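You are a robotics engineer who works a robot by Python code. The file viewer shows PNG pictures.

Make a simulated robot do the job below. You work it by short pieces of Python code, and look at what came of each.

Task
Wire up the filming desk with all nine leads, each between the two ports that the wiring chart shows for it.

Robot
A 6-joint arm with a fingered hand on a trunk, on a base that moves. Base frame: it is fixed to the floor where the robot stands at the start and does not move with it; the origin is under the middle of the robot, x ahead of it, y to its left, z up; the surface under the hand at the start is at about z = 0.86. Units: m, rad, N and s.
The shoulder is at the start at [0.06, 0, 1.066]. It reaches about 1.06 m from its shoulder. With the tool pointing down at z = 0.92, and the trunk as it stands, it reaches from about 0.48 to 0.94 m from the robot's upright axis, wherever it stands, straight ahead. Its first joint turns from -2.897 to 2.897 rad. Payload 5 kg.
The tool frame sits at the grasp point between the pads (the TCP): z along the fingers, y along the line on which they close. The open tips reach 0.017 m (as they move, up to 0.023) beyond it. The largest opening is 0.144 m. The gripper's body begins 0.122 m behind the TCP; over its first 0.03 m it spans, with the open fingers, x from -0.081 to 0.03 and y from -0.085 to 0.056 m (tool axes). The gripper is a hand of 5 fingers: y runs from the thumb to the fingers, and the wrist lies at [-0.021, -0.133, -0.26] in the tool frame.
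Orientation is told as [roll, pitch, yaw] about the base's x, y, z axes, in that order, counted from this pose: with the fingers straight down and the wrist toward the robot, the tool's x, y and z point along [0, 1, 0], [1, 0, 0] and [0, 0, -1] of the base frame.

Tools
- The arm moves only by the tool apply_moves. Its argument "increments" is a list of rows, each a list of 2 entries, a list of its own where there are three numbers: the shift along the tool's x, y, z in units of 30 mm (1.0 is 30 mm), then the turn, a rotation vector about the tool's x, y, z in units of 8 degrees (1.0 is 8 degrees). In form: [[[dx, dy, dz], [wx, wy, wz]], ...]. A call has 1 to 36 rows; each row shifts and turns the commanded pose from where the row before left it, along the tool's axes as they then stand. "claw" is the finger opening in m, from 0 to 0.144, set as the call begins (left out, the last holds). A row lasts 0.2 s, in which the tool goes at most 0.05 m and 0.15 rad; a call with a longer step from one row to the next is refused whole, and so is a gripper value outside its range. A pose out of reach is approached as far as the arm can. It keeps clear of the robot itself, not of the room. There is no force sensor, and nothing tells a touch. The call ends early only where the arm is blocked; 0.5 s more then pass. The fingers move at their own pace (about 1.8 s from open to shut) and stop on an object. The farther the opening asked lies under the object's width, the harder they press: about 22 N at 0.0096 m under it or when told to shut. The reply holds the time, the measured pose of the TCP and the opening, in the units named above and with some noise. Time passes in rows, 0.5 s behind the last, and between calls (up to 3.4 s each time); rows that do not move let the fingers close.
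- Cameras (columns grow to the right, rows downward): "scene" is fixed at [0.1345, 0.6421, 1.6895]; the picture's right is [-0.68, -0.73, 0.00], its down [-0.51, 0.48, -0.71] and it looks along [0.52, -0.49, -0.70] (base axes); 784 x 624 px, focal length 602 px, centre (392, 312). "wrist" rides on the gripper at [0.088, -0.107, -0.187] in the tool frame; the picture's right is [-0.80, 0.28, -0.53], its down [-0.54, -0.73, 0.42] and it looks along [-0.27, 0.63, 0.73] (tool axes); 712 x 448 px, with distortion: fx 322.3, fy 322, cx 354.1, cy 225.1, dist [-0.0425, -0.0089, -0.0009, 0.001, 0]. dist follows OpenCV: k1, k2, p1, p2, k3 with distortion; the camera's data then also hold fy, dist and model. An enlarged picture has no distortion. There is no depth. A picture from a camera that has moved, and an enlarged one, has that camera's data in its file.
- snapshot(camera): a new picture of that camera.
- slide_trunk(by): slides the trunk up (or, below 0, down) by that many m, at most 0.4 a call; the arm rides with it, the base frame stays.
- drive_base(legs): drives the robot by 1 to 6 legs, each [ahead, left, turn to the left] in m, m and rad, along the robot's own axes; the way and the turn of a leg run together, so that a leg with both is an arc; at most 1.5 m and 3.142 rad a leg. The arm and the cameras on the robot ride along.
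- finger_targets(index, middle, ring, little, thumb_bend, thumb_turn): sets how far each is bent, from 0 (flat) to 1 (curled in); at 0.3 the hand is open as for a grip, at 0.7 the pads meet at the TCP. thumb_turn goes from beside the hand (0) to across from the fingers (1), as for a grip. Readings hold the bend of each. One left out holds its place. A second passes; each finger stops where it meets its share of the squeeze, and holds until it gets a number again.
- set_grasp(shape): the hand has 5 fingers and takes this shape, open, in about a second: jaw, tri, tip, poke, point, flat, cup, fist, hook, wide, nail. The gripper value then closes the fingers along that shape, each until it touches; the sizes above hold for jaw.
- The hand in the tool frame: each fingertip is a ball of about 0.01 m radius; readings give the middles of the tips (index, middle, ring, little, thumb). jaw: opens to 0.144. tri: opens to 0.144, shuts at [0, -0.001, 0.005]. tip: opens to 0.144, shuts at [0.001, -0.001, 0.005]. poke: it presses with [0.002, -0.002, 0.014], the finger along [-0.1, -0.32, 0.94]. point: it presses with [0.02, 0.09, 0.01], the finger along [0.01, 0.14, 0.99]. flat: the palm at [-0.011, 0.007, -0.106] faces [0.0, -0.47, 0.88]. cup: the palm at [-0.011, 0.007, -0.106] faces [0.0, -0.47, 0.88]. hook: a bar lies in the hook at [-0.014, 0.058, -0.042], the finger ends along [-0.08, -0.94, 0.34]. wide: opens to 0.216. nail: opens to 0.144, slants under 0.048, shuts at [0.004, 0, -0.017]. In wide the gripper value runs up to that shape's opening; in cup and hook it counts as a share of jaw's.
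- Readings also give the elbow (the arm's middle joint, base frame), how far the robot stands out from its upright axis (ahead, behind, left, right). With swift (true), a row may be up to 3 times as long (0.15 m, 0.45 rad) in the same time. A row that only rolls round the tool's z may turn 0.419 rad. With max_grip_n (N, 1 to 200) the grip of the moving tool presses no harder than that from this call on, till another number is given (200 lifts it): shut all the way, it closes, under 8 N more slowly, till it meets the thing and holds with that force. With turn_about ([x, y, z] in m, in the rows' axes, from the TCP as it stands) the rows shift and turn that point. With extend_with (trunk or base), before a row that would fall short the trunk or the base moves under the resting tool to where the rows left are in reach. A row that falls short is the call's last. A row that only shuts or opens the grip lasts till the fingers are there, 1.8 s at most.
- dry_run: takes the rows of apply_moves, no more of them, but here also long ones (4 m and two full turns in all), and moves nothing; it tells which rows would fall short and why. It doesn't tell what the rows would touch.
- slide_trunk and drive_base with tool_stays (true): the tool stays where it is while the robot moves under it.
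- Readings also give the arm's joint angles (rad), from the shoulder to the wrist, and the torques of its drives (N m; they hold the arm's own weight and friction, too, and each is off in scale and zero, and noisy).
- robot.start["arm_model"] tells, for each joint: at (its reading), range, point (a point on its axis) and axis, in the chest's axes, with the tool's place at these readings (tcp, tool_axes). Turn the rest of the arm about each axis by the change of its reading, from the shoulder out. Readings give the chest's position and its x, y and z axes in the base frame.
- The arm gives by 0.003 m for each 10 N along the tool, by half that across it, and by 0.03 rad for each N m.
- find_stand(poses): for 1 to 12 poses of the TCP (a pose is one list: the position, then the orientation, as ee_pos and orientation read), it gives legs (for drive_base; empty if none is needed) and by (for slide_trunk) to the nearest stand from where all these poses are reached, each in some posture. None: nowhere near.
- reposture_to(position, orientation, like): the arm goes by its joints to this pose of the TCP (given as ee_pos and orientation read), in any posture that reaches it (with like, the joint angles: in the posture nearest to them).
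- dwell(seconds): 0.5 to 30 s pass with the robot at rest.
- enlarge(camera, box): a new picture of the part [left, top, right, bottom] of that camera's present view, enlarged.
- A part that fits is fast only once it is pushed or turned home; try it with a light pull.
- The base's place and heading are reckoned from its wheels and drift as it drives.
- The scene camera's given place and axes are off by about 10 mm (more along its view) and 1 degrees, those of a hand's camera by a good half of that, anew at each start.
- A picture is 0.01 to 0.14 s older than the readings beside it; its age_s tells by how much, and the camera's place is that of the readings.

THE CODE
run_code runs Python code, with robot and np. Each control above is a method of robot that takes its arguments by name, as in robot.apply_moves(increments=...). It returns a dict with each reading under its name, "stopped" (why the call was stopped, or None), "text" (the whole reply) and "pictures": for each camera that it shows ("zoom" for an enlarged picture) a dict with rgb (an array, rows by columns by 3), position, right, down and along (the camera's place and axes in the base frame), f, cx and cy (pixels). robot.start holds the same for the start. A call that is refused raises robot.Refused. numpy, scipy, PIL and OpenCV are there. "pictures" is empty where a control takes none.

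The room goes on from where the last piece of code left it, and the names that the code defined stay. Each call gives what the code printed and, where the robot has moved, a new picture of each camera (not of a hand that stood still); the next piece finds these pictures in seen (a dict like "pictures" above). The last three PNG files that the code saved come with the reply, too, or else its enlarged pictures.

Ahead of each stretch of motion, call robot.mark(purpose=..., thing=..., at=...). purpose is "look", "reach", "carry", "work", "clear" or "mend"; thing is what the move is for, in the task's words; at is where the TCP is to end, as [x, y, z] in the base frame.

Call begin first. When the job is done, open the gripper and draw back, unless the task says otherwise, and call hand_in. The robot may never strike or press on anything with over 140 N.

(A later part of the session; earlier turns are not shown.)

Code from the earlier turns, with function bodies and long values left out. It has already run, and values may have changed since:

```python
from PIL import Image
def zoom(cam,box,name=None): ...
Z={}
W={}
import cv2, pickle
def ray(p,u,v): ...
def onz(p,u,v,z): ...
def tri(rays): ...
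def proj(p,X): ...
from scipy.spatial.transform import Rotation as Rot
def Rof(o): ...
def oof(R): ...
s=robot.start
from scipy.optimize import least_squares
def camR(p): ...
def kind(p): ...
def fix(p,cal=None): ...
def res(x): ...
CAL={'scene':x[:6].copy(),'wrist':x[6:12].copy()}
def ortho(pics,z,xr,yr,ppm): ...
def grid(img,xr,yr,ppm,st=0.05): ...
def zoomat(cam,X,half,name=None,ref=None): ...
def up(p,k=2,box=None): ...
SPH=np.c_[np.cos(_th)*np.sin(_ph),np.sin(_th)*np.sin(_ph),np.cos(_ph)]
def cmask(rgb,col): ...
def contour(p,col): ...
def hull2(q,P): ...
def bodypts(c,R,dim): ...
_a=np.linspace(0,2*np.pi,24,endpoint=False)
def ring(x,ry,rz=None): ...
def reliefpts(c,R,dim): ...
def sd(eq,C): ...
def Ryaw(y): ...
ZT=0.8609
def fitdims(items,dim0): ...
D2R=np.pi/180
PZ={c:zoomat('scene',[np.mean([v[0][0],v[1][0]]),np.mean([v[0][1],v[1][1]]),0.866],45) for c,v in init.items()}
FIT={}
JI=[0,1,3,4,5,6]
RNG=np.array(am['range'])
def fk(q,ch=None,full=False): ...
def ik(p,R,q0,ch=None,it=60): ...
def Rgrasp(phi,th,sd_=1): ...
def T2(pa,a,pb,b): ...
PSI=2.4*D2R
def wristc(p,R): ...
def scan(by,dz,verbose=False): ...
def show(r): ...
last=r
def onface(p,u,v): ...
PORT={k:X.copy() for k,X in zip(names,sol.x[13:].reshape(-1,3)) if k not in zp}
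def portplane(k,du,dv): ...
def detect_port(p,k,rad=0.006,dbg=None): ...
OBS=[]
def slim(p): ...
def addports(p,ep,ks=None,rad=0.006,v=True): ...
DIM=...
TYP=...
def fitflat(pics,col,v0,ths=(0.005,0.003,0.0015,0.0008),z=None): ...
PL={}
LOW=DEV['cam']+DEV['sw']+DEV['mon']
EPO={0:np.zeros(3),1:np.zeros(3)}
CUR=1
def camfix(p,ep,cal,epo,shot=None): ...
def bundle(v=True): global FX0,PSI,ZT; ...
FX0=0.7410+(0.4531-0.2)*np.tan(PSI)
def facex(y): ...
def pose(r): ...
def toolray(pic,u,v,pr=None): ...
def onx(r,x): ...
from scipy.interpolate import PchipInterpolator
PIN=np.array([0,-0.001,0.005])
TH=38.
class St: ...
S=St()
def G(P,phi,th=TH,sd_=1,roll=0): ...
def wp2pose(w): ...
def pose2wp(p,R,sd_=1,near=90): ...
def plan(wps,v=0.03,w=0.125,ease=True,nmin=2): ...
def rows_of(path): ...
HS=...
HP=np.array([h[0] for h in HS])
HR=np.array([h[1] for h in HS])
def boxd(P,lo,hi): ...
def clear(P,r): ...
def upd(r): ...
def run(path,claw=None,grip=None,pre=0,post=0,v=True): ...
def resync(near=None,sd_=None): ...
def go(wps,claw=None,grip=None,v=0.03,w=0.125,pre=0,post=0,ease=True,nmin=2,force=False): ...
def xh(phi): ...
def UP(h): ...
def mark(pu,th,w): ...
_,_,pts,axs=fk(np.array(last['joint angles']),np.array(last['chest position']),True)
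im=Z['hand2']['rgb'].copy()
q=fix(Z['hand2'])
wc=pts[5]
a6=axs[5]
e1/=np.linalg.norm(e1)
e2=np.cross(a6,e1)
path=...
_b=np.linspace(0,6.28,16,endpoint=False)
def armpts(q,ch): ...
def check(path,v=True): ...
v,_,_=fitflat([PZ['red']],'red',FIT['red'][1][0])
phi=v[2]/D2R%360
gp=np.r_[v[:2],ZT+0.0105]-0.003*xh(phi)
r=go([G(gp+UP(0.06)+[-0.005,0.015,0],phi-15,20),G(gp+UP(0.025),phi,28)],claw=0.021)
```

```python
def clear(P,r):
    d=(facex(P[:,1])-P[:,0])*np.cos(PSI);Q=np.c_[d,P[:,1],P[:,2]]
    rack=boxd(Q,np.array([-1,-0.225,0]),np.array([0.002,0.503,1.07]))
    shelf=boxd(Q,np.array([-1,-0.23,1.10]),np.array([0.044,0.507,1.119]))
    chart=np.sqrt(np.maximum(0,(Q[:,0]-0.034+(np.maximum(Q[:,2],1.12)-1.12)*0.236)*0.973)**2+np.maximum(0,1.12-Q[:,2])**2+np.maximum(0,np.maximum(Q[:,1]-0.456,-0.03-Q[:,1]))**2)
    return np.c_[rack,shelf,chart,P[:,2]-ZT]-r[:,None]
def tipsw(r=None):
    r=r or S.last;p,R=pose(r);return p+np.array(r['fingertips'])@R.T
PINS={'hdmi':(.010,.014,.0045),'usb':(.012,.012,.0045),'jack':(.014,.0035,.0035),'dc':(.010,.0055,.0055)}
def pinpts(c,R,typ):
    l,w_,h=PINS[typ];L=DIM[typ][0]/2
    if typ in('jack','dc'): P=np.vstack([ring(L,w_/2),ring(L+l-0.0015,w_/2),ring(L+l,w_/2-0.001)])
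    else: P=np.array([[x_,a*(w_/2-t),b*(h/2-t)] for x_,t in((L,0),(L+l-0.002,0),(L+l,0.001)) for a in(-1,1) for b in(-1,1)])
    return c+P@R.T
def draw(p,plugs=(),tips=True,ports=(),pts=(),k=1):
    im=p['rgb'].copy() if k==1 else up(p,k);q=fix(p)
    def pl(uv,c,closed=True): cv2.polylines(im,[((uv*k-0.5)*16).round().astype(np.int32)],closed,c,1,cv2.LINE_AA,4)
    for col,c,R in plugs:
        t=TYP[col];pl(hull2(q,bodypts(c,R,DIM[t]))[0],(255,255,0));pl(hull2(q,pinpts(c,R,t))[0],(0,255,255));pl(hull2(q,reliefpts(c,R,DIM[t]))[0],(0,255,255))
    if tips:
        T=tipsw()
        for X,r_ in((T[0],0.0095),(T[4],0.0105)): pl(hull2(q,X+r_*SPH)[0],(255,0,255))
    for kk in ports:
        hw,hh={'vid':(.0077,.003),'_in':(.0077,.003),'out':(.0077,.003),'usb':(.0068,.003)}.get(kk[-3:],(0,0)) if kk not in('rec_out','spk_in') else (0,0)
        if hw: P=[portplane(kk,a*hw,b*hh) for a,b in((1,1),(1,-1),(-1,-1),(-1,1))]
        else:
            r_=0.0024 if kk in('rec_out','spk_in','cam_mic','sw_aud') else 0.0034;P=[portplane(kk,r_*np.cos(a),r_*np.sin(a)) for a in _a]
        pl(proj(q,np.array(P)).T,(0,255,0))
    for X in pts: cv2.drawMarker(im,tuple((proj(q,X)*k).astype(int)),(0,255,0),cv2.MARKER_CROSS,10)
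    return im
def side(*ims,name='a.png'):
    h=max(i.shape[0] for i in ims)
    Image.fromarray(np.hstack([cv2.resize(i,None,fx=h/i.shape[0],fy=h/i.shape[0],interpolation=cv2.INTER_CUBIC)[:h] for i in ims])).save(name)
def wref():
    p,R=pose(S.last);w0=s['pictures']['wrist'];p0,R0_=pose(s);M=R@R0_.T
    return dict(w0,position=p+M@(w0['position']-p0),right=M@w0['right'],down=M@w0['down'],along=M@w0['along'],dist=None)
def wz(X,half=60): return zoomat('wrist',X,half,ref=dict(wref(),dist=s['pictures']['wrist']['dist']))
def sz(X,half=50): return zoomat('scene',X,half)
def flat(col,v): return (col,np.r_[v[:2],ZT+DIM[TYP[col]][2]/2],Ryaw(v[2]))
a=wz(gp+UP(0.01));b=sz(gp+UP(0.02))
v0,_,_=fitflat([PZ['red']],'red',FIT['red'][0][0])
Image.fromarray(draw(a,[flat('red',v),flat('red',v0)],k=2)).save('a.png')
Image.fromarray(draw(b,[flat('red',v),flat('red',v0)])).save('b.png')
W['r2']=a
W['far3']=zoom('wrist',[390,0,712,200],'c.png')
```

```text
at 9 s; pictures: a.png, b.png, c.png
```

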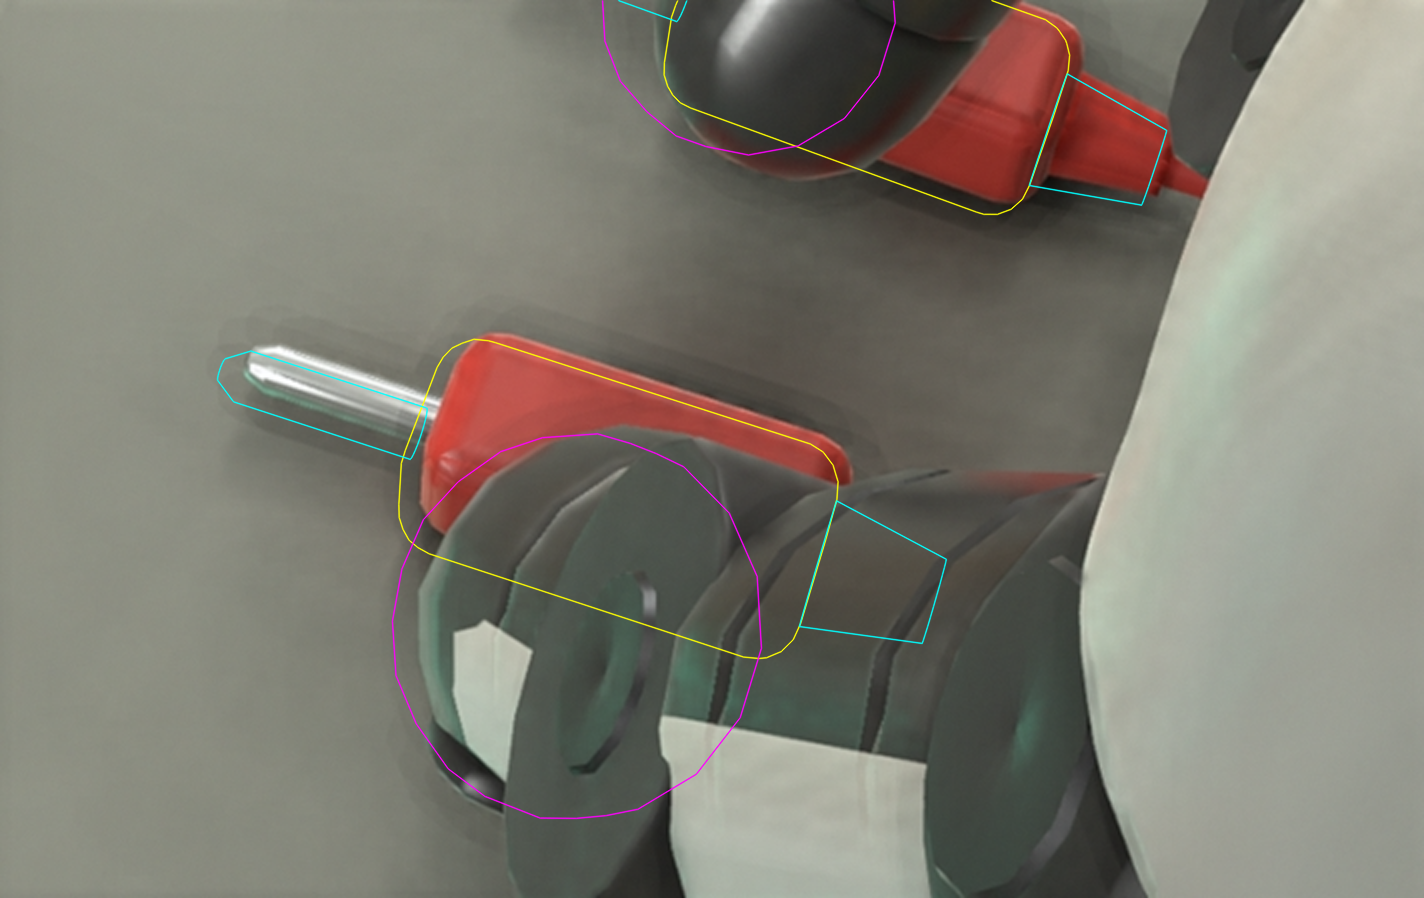

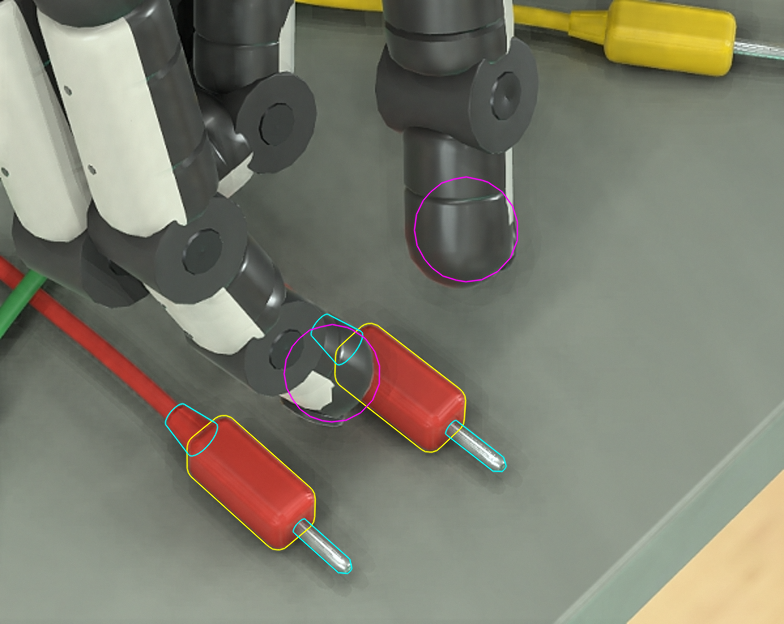

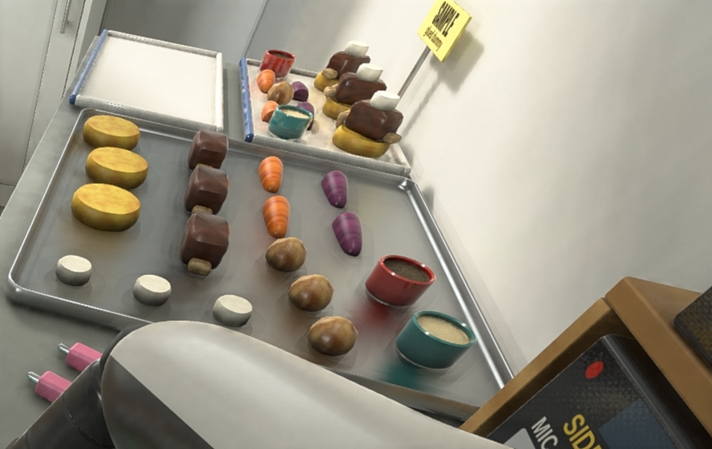

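```python
W['m3']=zoom('wrist',[410,85,560,165]);W['l3']=zoom('wrist',[630,110,712,230]);W['i3']=zoom('wrist',[310,235,410,315]);W['pk3']=zoom('wrist',[390,130,470,185])
Z['m3']=zoom('scene',[170,485,300,590]);Z['t3']=b
side(W['m3']['rgb'],W['l3']['rgb'],name='a.png');side(W['i3']['rgb'],W['pk3']['rgb'],name='b.png');side(Z['m3']['rgb'],W['plugs2']['rgb'],name='c.png')
print(W['m3']['rgb'].shape,W['l3']['rgb'].shape,W['i3']['rgb'].shape,W['pk3']['rgb'].shape,W['plugs2']['rgb'].shape)
```

```text
(449, 712, 3) (449, 712, 3) (449, 712, 3) (449, 712, 3) (449, 712, 3)
at 9 s; pictures: a.png, b.png, c.png
```

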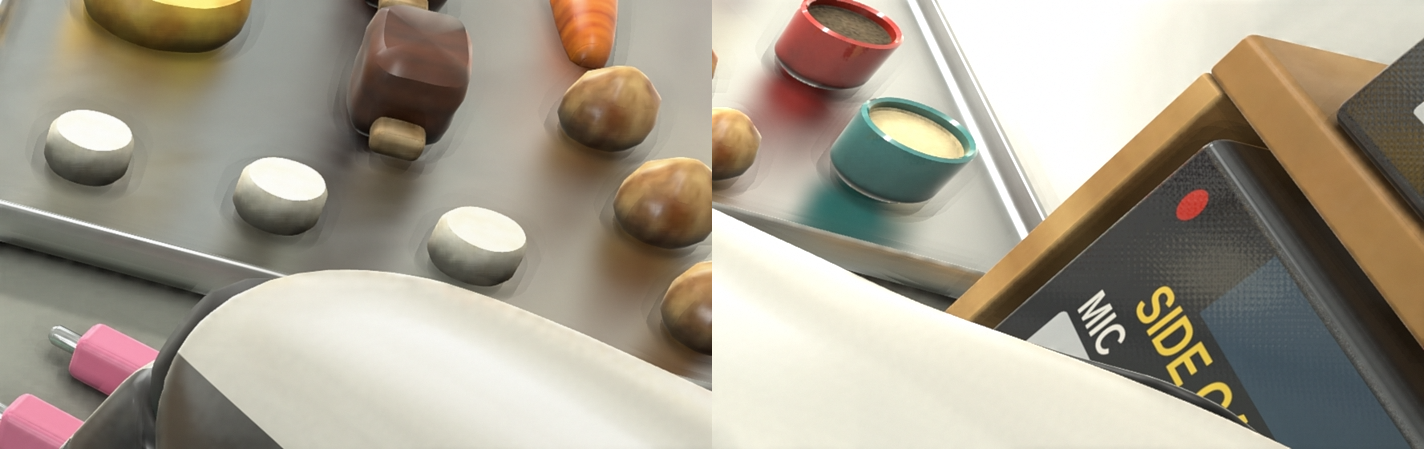

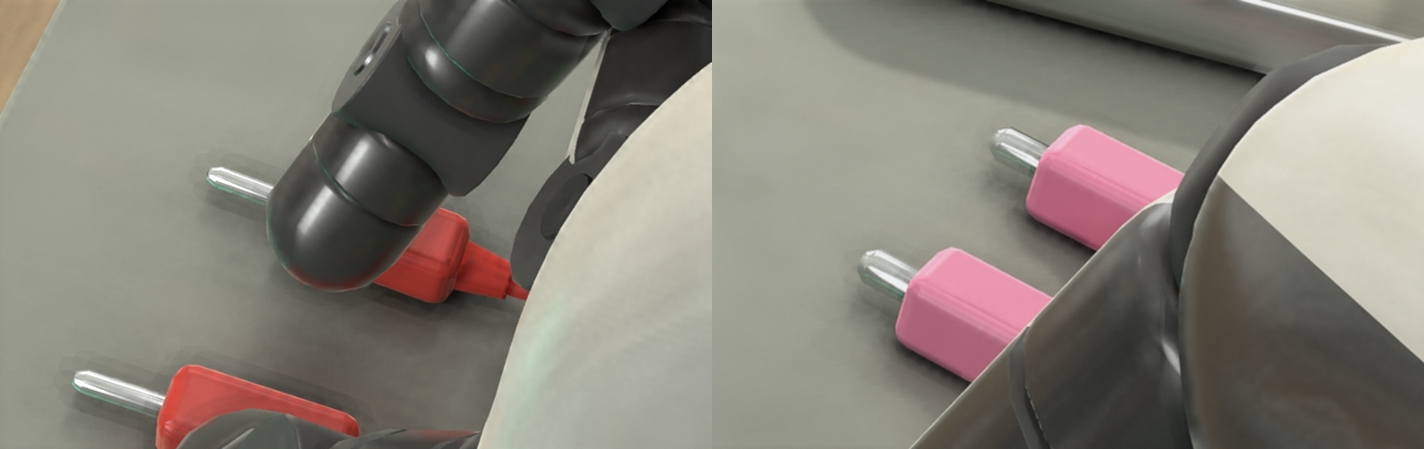

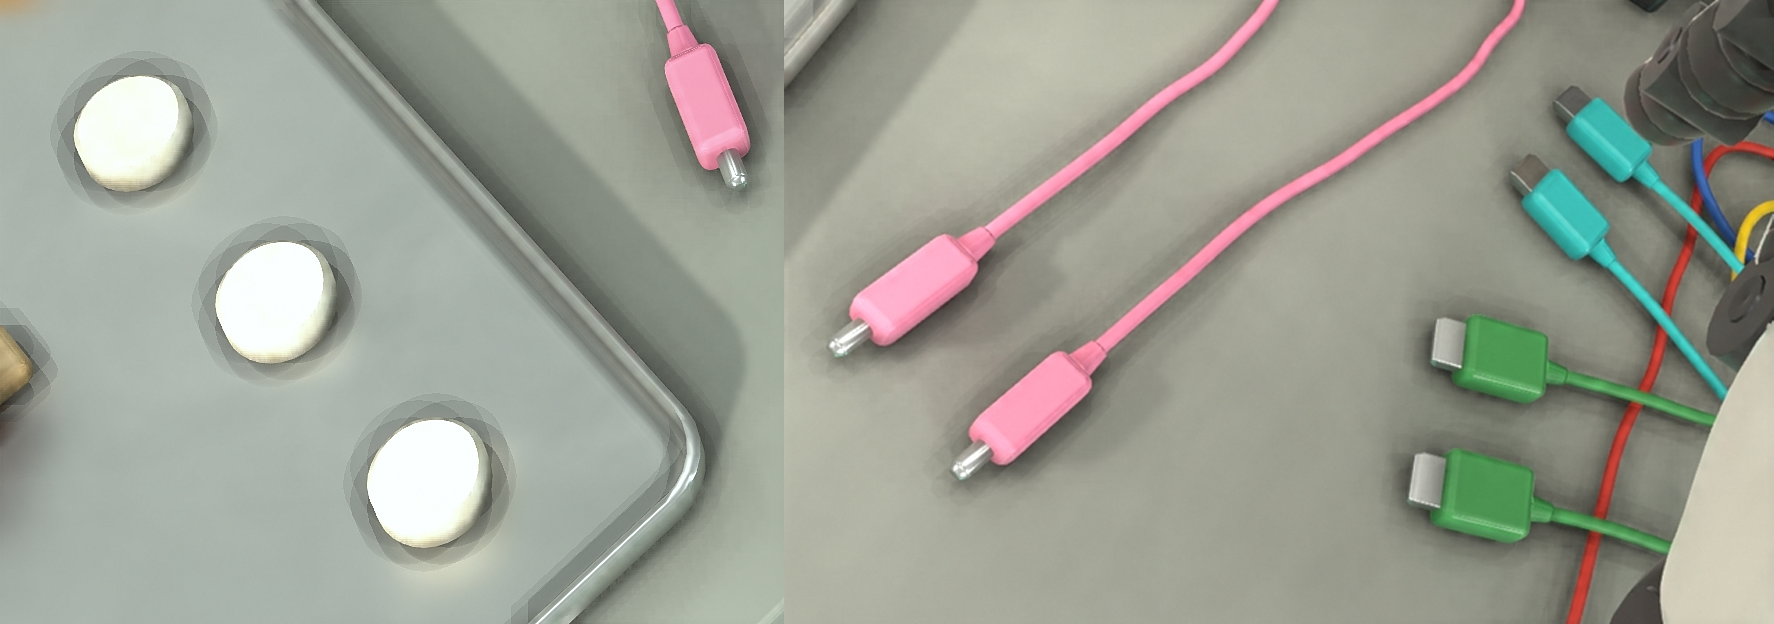

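```python
FREE={};TOBS=[]
def addfree(k,lst,sig=0.0003):
    if k not in FREE: FREE[k]=tri([ray(fix(p),*uv) for p,uv,ep in lst])[0]
    for p,uv,ep in lst: OBS.append((k,slim(p),np.array(uv,float),max(0.6,sig*p['f']/np.linalg.norm(FREE[k]-p['position'])),ep))
def redblob(p,uv,r=25):
    m=cmask(p['rgb'],'red');u,v=map(int,uv);yy,xx=np.nonzero(m[v-r:v+r,u-r:u+r]);return (xx.mean()+u-r+.5,yy.mean()+v-r+.5)
addfree('led',[(W['l3'],redblob(W['l3'],(480,205)),1),(Z['left'],redblob(Z['left'],(221,454)),1),(W['a'],redblob(W['a'],(212,201)),0)],0.00015)
addfree('led',[(W['left2'],redblob(W['left2'],proj(fix(W['left2']),FREE['led'])),1)],0.00015)
addfree('m1',[(W['m3'],(88.5,147.5),1),(Z['m3'],(429.5,483),1),(W['full2'],(79.5,235),1)])
addfree('m2',[(W['m3'],(280,195.5),1),(Z['m3'],(276,302),1),(W['full2'],(123,189),1)])
addfree('m3',[(W['m3'],(476.5,246),1),(Z['m3'],(133.5,133),1),(W['full2'],(159.5,152.5),1)])
addfree('r1tip',[(W['i3'],(73,380),1),(Z['t3'],(503,467),1),(W['c'],(225,384),0)],0.0004)
addfree('r0tip',[(W['i3'],(208,174),1),(Z['t3'],(349,569),1),(W['c'],(172,348),0)],0.0004)
addfree('p0tip',[(W['pk3'],(281,139),1),(Z['m3'],(738,183),1),(W['plugs2'],(51/1.39,350/1.39),1)],0.0004)
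TOBS.append((np.array(S.last['fingertips'][0]),slim(W['i3']),np.array([335,222.]),4,pose(S.last)))
TOBS.append((np.array(S.last['fingertips'][0]),slim(Z['t3']),np.array([326,375.]),4,pose(S.last)))
TOBS.append((np.array(S.last['fingertips'][4]),slim(Z['t3']),np.array([461,232.]),4,pose(S.last)))
def bundle(v=True):
    global PSI,ZT,FX0
    pk=list(PORT);fk_=list(FREE);lk=sorted({o[0] for o in OBS if o[0] not in PORT and o[0] not in FREE})
    shots=sorted({tuple(np.round(o[1]['position'],5)) for o in OBS if kind(o[1])=='wrist'})
    eps=[e for e in EPO if e!=CUR]
    x0=np.r_[CAL['scene'],CAL['wrist'],PSI,facex(0.2),ZT,PORT['sw_in'][2],PORT['hub_a'][2],np.ravel([PORT[k] for k in pk]+[FREE[k] for k in fk_]),np.ravel([PL[k][:2] for k in lk]),np.ravel([EPO[e] for e in eps]),np.zeros(6*len(shots))]
    i1=17+3*len(pk+fk_);i2=i1+2*len(lk);i3=i2+3*len(eps)
    groups={}
    for o in OBS: groups.setdefault((tuple(np.round(o[1]['position'],5)),o[1]['f'],o[1]['cx'],o[4]),[]).append(o)
    def un(x):
        cal={'scene':x[:6],'wrist':x[6:12]};P=dict(zip(pk+fk_,x[17:i1].reshape(-1,3)))
        for k,xy in zip(lk,x[i1:i2].reshape(-1,2)): P[k]=np.r_[xy,x[14]+DIM[TYP[k.rstrip('0123456789')]][2]/2]
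        epo=dict(zip(eps,x[i2:i3].reshape(-1,3)));epo[CUR]=np.zeros(3)
        return cal,P,epo,dict(zip(shots,x[i3:].reshape(-1,6)))
    def f(x,split=False):
        cal,P,epo,sh=un(x);r=[]
        for g,os_ in groups.items():
            q=camfix(os_[0][1],g[3],cal,epo,sh.get(g[0]))
            r.append(((proj(q,np.array([P[o[0]] for o in os_])).T-np.array([o[2] for o in os_]))/np.array([o[3] for o in os_])[:,None]).ravel())
        for t,p,uv,sg,(pp,RR) in TOBS: r.append((proj(fix(p,cal),pp+RR@t)-uv)/sg)
        if split: return r
        r.append(np.r_[x[:3]/0.012,x[3:6]/0.02,x[6:9]/0.004,x[9:12]/0.008,(x[14]-0.86)/0.005])
        r.append([(P[k][0]-x[13]-(0.2-P[k][1])*np.tan(x[12]))/0.0002 for k in pk])
        r.append([(P[k][2]-(x[15] if k in LOW else x[16]))/0.0002 for k in pk])
        r.append(np.ravel([epo[e]/[0.004,0.004,0.006] for e in eps]))
        r.append(np.ravel([sh[k]/np.array([.0003]*3+[.0012]*3) for k in shots]))
        return np.concatenate(r)
    so=least_squares(f,x0,x_scale=0.001,loss='soft_l1',f_scale=2,max_nfev=25);x=so.x;cal,P,epo,sh=un(x)
    CAL.update({k:v_.copy() for k,v_ in cal.items()});EPO.update(epo);PSI=x[12];FX0=x[13];ZT=x[14]
    for k in pk: PORT[k]=P[k].copy()
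    for k in fk_: FREE[k]=P[k].copy()
    for k in lk: PL[k]=P[k].copy()
    cov=np.sqrt(np.diag(np.linalg.inv(so.jac.T@so.jac)))
    if v:
        print('cost',so.cost,len(so.fun),'scene',x[:6],'wrist',x[6:12],'+-',cov[6:12]);print('psi',PSI/D2R,'fx0,zt,zl,zu',x[13:17],'+-',cov[13:17],epo)
        rr=f(x,True);print('tool obs',[a.round(1) for a in rr[len(groups):]]);print('shots',[(1000*a).round(1) for a in sh.values()][-4:])
    return so
so=bundle();print(FREE);print(PORT['sw_in'][1]-PORT['sw_aud'][1])
v,_,_=fitflat([PZ['red']],'red',FIT['red'][1][0]);v0,_,_=fitflat([PZ['red']],'red',FIT['red'][0][0]);print(v)
side(draw(W['r2'],[flat('red',v),flat('red',v0)]),draw(Z['t3'],[flat('red',v),flat('red',v0)]))
```

```text
cost 54.97919472978893 244 scene [ 0.0017  0.0118 -0.0059 -0.0284  0.0057  0.0087] wrist [-0.0002 -0.0026  0.0012 -0.0036 -0.0001  0.0005] +- [0.001  0.001  0.0014 0.0026 0.0036 0.0036]
psi 2.3352299471430005 fx0,zt,zl,zu [0.7517 0.86   0.905  1.0056] +- [0.0011 0.0012 0.0012 0.0011] {0: array([-0.0012, -0.0005, -0.0003]), 1: array([0., 0., 0.])}
tool obs [array([-3.8, -1.1]), array([ 1.9, -0.8]), array([ 1.5, -1.2])]
shots [array([-0. , -0. ,  0.1, -0.1, -0.6, -0. ]), array([-0. , -0.4,  0. , -2.2, -0.3, -2.7]), array([-0. , -0. , -0.1, -0.2,  0.6,  1.6])]
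{'led': array([0.7411, 0.4663, 0.9535]), 'm1': array([0.4885, 0.5821, 0.8695]), 'm2': array([0.5482, 0.5844, 0.8698]), 'm3': array([0.6078, 0.5865, 0.8698]), 'r1tip': array([0.4567, 0.2459, 0.8673]), 'r0tip': array([0.4619, 0.2852, 0.8672]), 'p0tip': array([0.4978, 0.4885, 0.867 ])}
0.19923052994484647
[ 0.4847  0.2472 -3.091 ]
at 9 s; pictures: a.png
```

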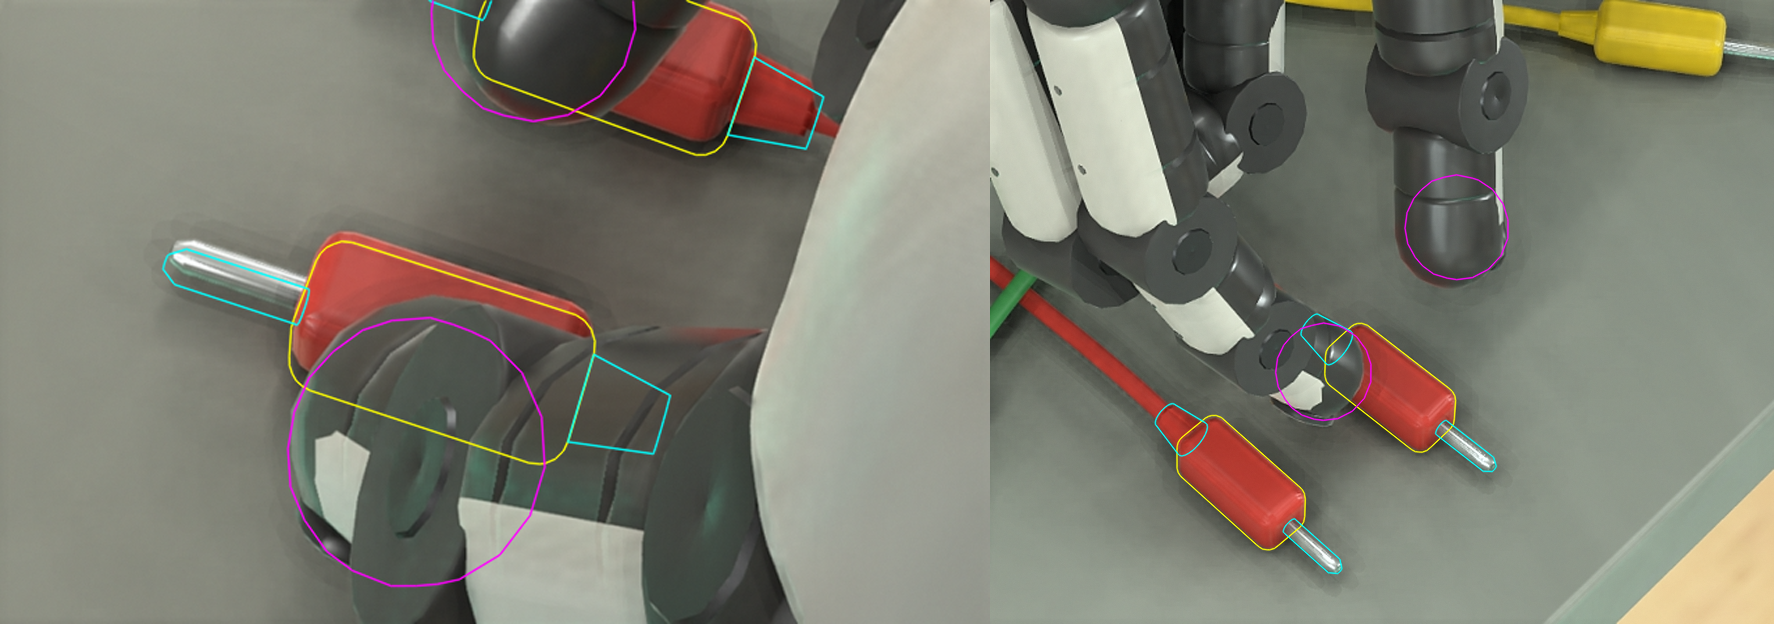

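```python
phi=v[2]/D2R%360;gp=np.r_[v[:2],ZT+0.0105]-0.003*xh(phi)
off=np.array([-0.0008,0,0.001])
r=go([G(gp-off,phi,28)],v=0.012)
print(tipsw())
r=run([S.w],claw=0.0,grip=15)
print(r['fingertips'],r['bend'],tipsw())
a=wz(gp);b=sz(gp+UP(0.005),35)
side(draw(a,[flat('red',v)]),draw(b,[flat('red',v)]))
```

```text
rows 4 clear rack/shelf/chart/table [0.058 0.015 0.025 0.019] [(3, 52), (0, 36), (0, 51), (3, 2)] lim 0.70 q6 2.08 dq 0.03 err 0.0000 [ 0.04  0.44  1.54 -0.1   2.08 -2.3 ]
t 10.3 stop None err mm [ 0.6 -1.4  4.1] mrad [-2.  2.  2.] w 0.0206 tq [-0.12, -19.86, 0.03, -12.35, 0.94, 0.63, -0.62]
[[0.4859 0.2672 0.8723]
 [0.5337 0.2447 0.93  ]
 [0.5598 0.2421 0.9315]
 [0.5782 0.2394 0.9303]
 [0.4887 0.2247 0.8756]]
t 11.0 stop None err mm [ 1.3 -2.6  3.2] mrad [-10.   2.   1.] w 0.0059 tq [-2.6, -19.04, 0.96, -11.19, 2.02, 1.05, -0.67]
[[0.0014, 0.0135, 0.0066], [-0.0126, -0.0047, -0.0657], [-0.0348, -0.0087, -0.0792], [-0.0514, -0.0123, -0.0868], [0.0028, -0.0191, 0.0051]] [0.67, 0.93, 0.95, 0.96, 0.67, 1.0] [[0.4871 0.2591 0.8718]
 [0.5343 0.2439 0.9291]
 [0.5605 0.2412 0.9306]
 [0.5788 0.2386 0.9295]
 [0.4882 0.2265 0.8741]]
at 11 s; pictures: scene, wrist, a.png
```

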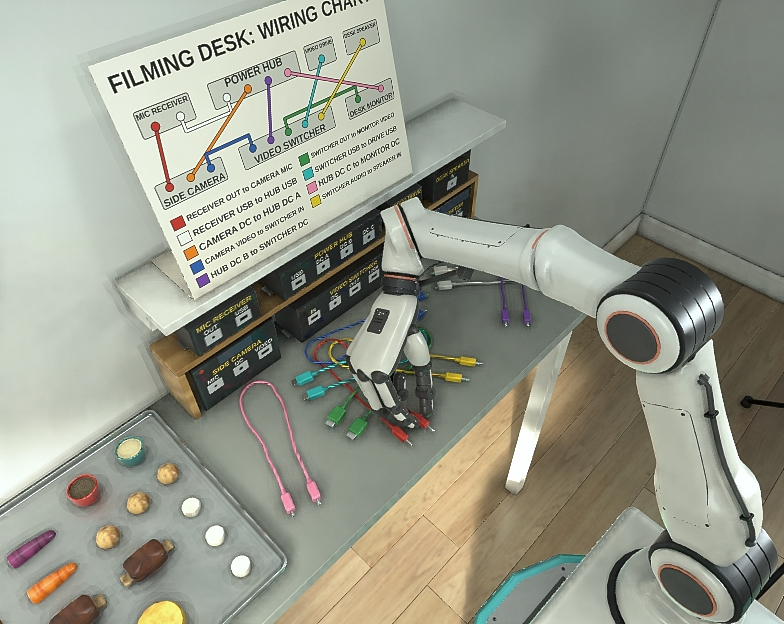

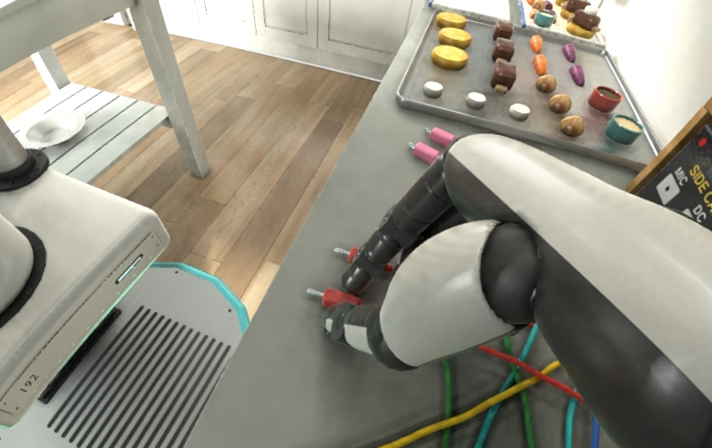

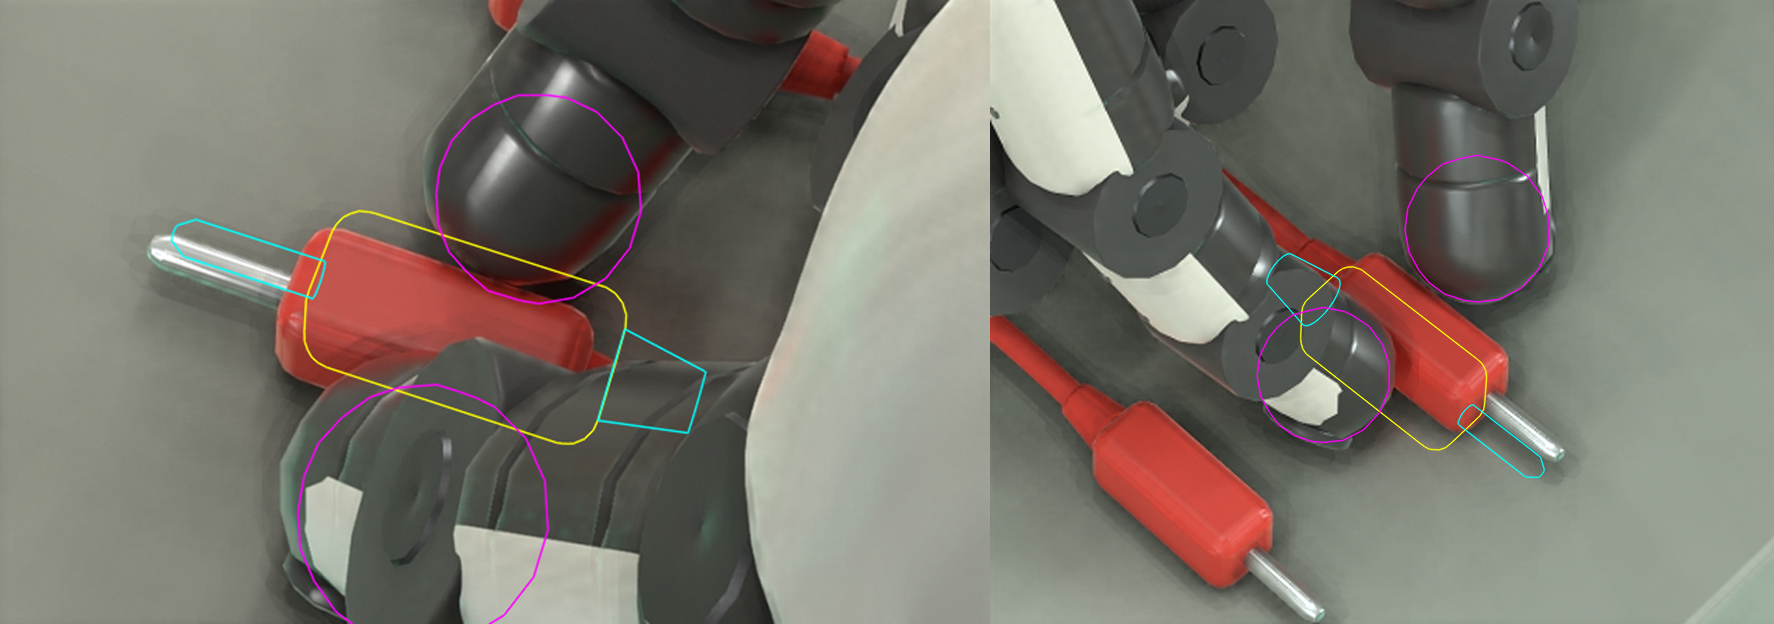

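```python
pre_r2=flat('red',fitflat([b],'red',v)[0]);print(pre_r2[1],np.arctan2(pre_r2[2][1,0],pre_r2[2][0,0])/D2R)
def intool(c,R,r=None):
    p,Rt=pose(r or S.last);return Rt.T@(c-p),Rt.T@R
def inworld(h,r=None):
    p,Rt=pose(r or S.last);return p+Rt@h[0],Rt@h[1]
H=intool(*pre_r2[1:]);print(H)
mark('carry','red lead',G(PORT['cam_mic']-0.045*xh(2.3),2.3,28))
r=go([G(gp+UP(0.012),phi-2,28),G(gp+[0,0.012,0.045],phi-20,28)],v=0.015)
print(r['fingertips'])
c,R=inworld(H);a=wz(c);b=sz(c,35)
side(draw(a,[('red',c,R)]),draw(b,[('red',c,R)]))
```

```text
[0.4844 0.2429 0.8662] -176.91324915536856
(array([ 0.0018, -0.0025,  0.0133]), array([[ 0.8818, -0.0071,  0.4715],
       [-0.0027, -0.9999, -0.01  ],
       [ 0.4715,  0.0076, -0.8818]]))
rows 6 clear rack/shelf/chart/table [0.061 0.018 0.029 0.025] [(0, 52), (0, 51), (0, 51), (0, 2)] lim 0.72 q6 1.89 dq 0.10 err 0.0000 [ 0.11  0.26  1.67  0.12  1.89 -1.96]
t 12.8 stop None err mm [ 0.7 -0.6  1. ] mrad [-3. -2.  6.] w 0.0 tq [0.35, -20.53, 0.88, -15.65, 2.44, 1.97, -0.19]
[[0.0024, 0.0064, 0.0068], [-0.0122, -0.0046, -0.0722], [-0.0359, -0.0096, -0.0826], [-0.051, -0.0117, -0.0909], [0.0002, -0.0097, 0.0043]]
at 13 s; pictures: scene, wrist, a.png
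```

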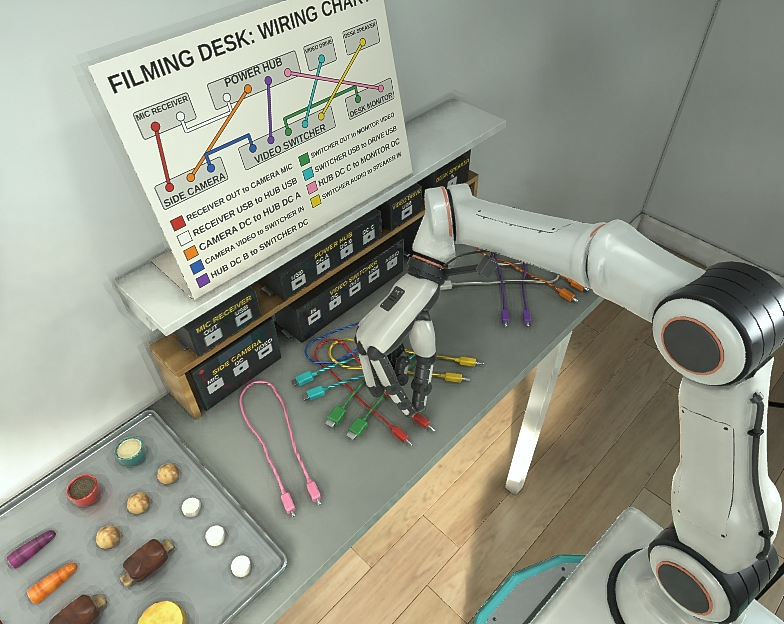

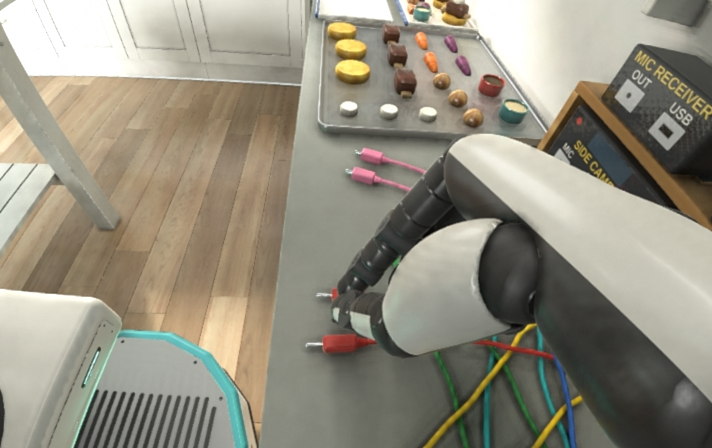

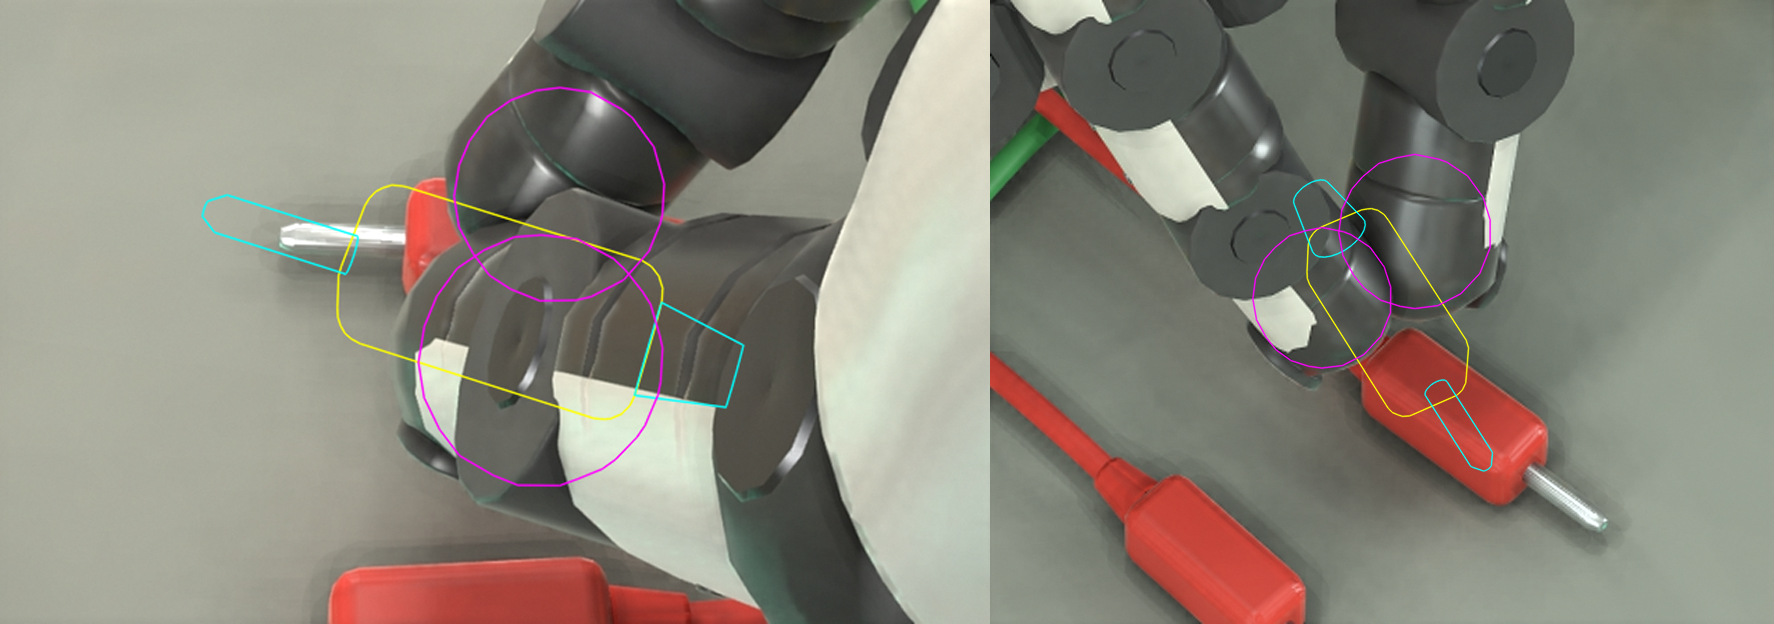

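```python
robot.mark(purpose='mend',thing='red lead',at=[0.487,0.245,0.89])
W['x4']=zoom('wrist',[540,40,712,180]);addports(W['x4'],1)
W['m4']=zoom('wrist',[330,90,460,200])
r=robot.set_grasp(shape='nail');upd(r);print(r['text'])
b=sz(np.array([0.485,0.245,0.87]),45);v,e,_=fitflat([b],'red',[0.4844,0.2429,-3.088]);print(v,e)
phi=v[2]/D2R%360;gp=np.r_[v[:2],ZT+0.0105]-0.003*xh(phi)
r=go([G(gp+UP(0.015),phi,28)],claw=0.022,post=4)
print(r['fingertips'],r['bend'],tipsw())
a=wz(gp+UP(0.035),70);b=sz(gp+UP(0.04),55)
side(draw(a,[flat('red',v)]),draw(b,[flat('red',v)]))
```

```text
rec_out [-0.   0.5 -0.9] 4.5 4.2 | rec_usb [-0.   0.7 -0.8] 13.2 6.0 | 
t: 13.7
ee_pos: [0.491, 0.2588, 0.9205]
orientation: [0.488, 0.003, 1.277]
gripper_width: 0.1332
shape: nail
bend: [0.34, 0.94, 0.96, 0.98, 0.32, 0.97]
fingertips: [[0.0001, 0.0709, 0.0068], [-0.012, -0.0059, -0.0682], [-0.035, -0.011, -0.0812], [-0.0513, -0.0116, -0.0915], [-0.0003, -0.0764, 0.0053]]
joint angles: [0.106, 0.262, 0.0, 1.667, 0.11, 1.901, -1.969]
joint torques: [-0.16, -21.0, 0.78, -15.67, 2.45, 2.01, -0.23]
elbow: [0.189, 0.1316, 1.2464]
trunk travel left (down, up): [-0.325, 0.265]
robot x, y, heading: [-0.0036, 0.1432, -0.001]
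stands out: [0.654, 0.319, 0.319, 0.319]
chest position: [0.002, 0.1477, 0.9157]
chest axes: [[1.0, -0.0021, -0.001], [0.0021, 1.0, -0.0004], [0.001, 0.0004, 1.0]]
[ 0.4839  0.2426 -3.0627] 0.1557705290647024
rows 5 clear rack/shelf/chart/table [0.06  0.014 0.023 0.035] [(4, 52), (4, 36), (4, 51), (4, 2)] lim 0.66 q6 1.93 dq 0.11 err 0.0000 [ 0.04  0.43  1.51 -0.15  2.15 -2.34]
t 16.2 stop None err mm [-0.8 -0.1  1.6] mrad [-1.  1.  0.] w 0.026 tq [-0.83, -24.51, 0.75, -14.7, 2.05, 2.24, -0.28]
[[0.003, 0.0223, -0.0157], [-0.0118, -0.0047, -0.0666], [-0.0362, -0.0098, -0.079], [-0.0515, -0.0109, -0.0881], [0.003, -0.0258, -0.0165]] [0.72, 0.93, 0.95, 0.96, 0.49, 1.0] [[0.4913 0.2665 0.9067]
 [0.5303 0.2426 0.9447]
 [0.558  0.2397 0.9442]
 [0.5758 0.24   0.945 ]
 [0.4954 0.2186 0.9075]]
at 16 s; pictures: scene, wrist, a.png
```

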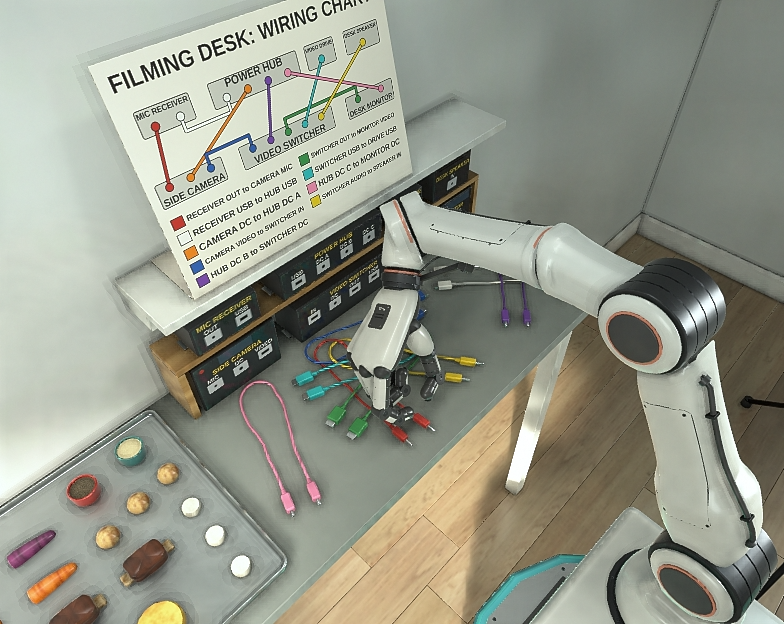

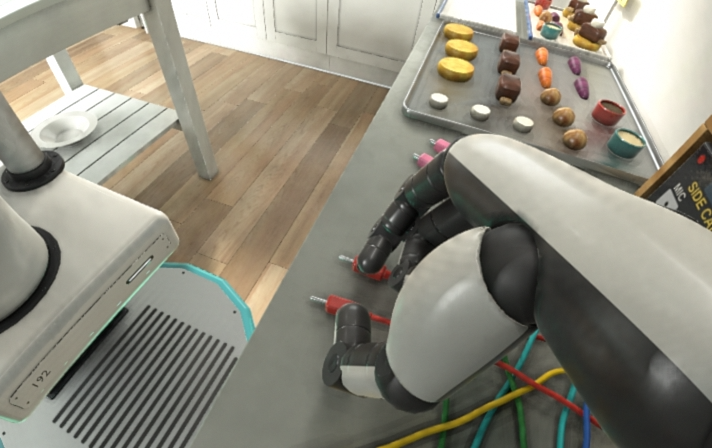

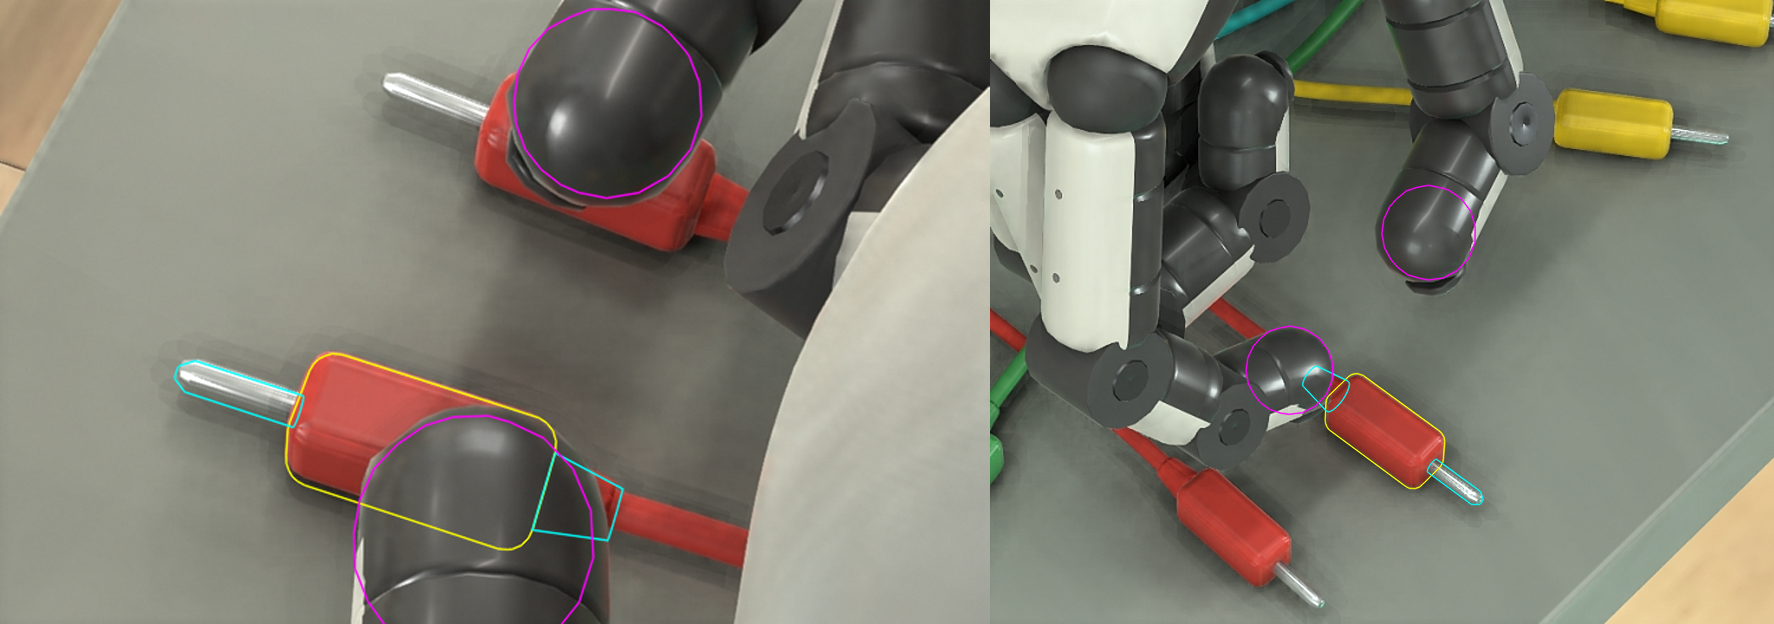

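```python
T=tipsw()
Z['n1']=sz(T[4],22);Z['n2']=sz(T[0]+[0,0.012,0],26);W['n1']=wz(T[0],35);W['n2']=wz(T[4]+[0,-0.01,0],60)
side(Z['n1']['rgb'],Z['n2']['rgb'],name='a.png');side(W['n1']['rgb'],W['n2']['rgb'],name='b.png')
for n_,uv,x in(('idxDIP',((1232-990)*784/784,427),0.003+0.0105),('idxPIP',(1131-990,378),0.007+0.0115),('thIP',(1525-990,123),0.003+0.013),('midDIP',(1275-990,217),-0.002)):
    print(n_,onx(toolray(b,*uv,pose(S.last)),x))
for k in('n1','n2'): print(Z[k]['f']/np.linalg.norm(T[0]-Z[k]['position'])/1000,toolray(Z[k],392,312,pose(S.last))[1],W[k]['f']/np.linalg.norm(T[0]-W[k]['position'])/1000)
```

```text
idxDIP [ 0.0135  0.0477 -0.0238]
idxPIP [ 0.0185  0.0676 -0.0553]
thIP [ 0.016  -0.0524 -0.0304]
midDIP [-0.002   0.0066 -0.045 ]
10.258226302233716 [-0.6874 -0.4761  0.5484] 14.245934265805898
9.666413749175097 [-0.7085 -0.4245  0.5637] 8.195377637862826
at 16 s; pictures: a.png, b.png
```

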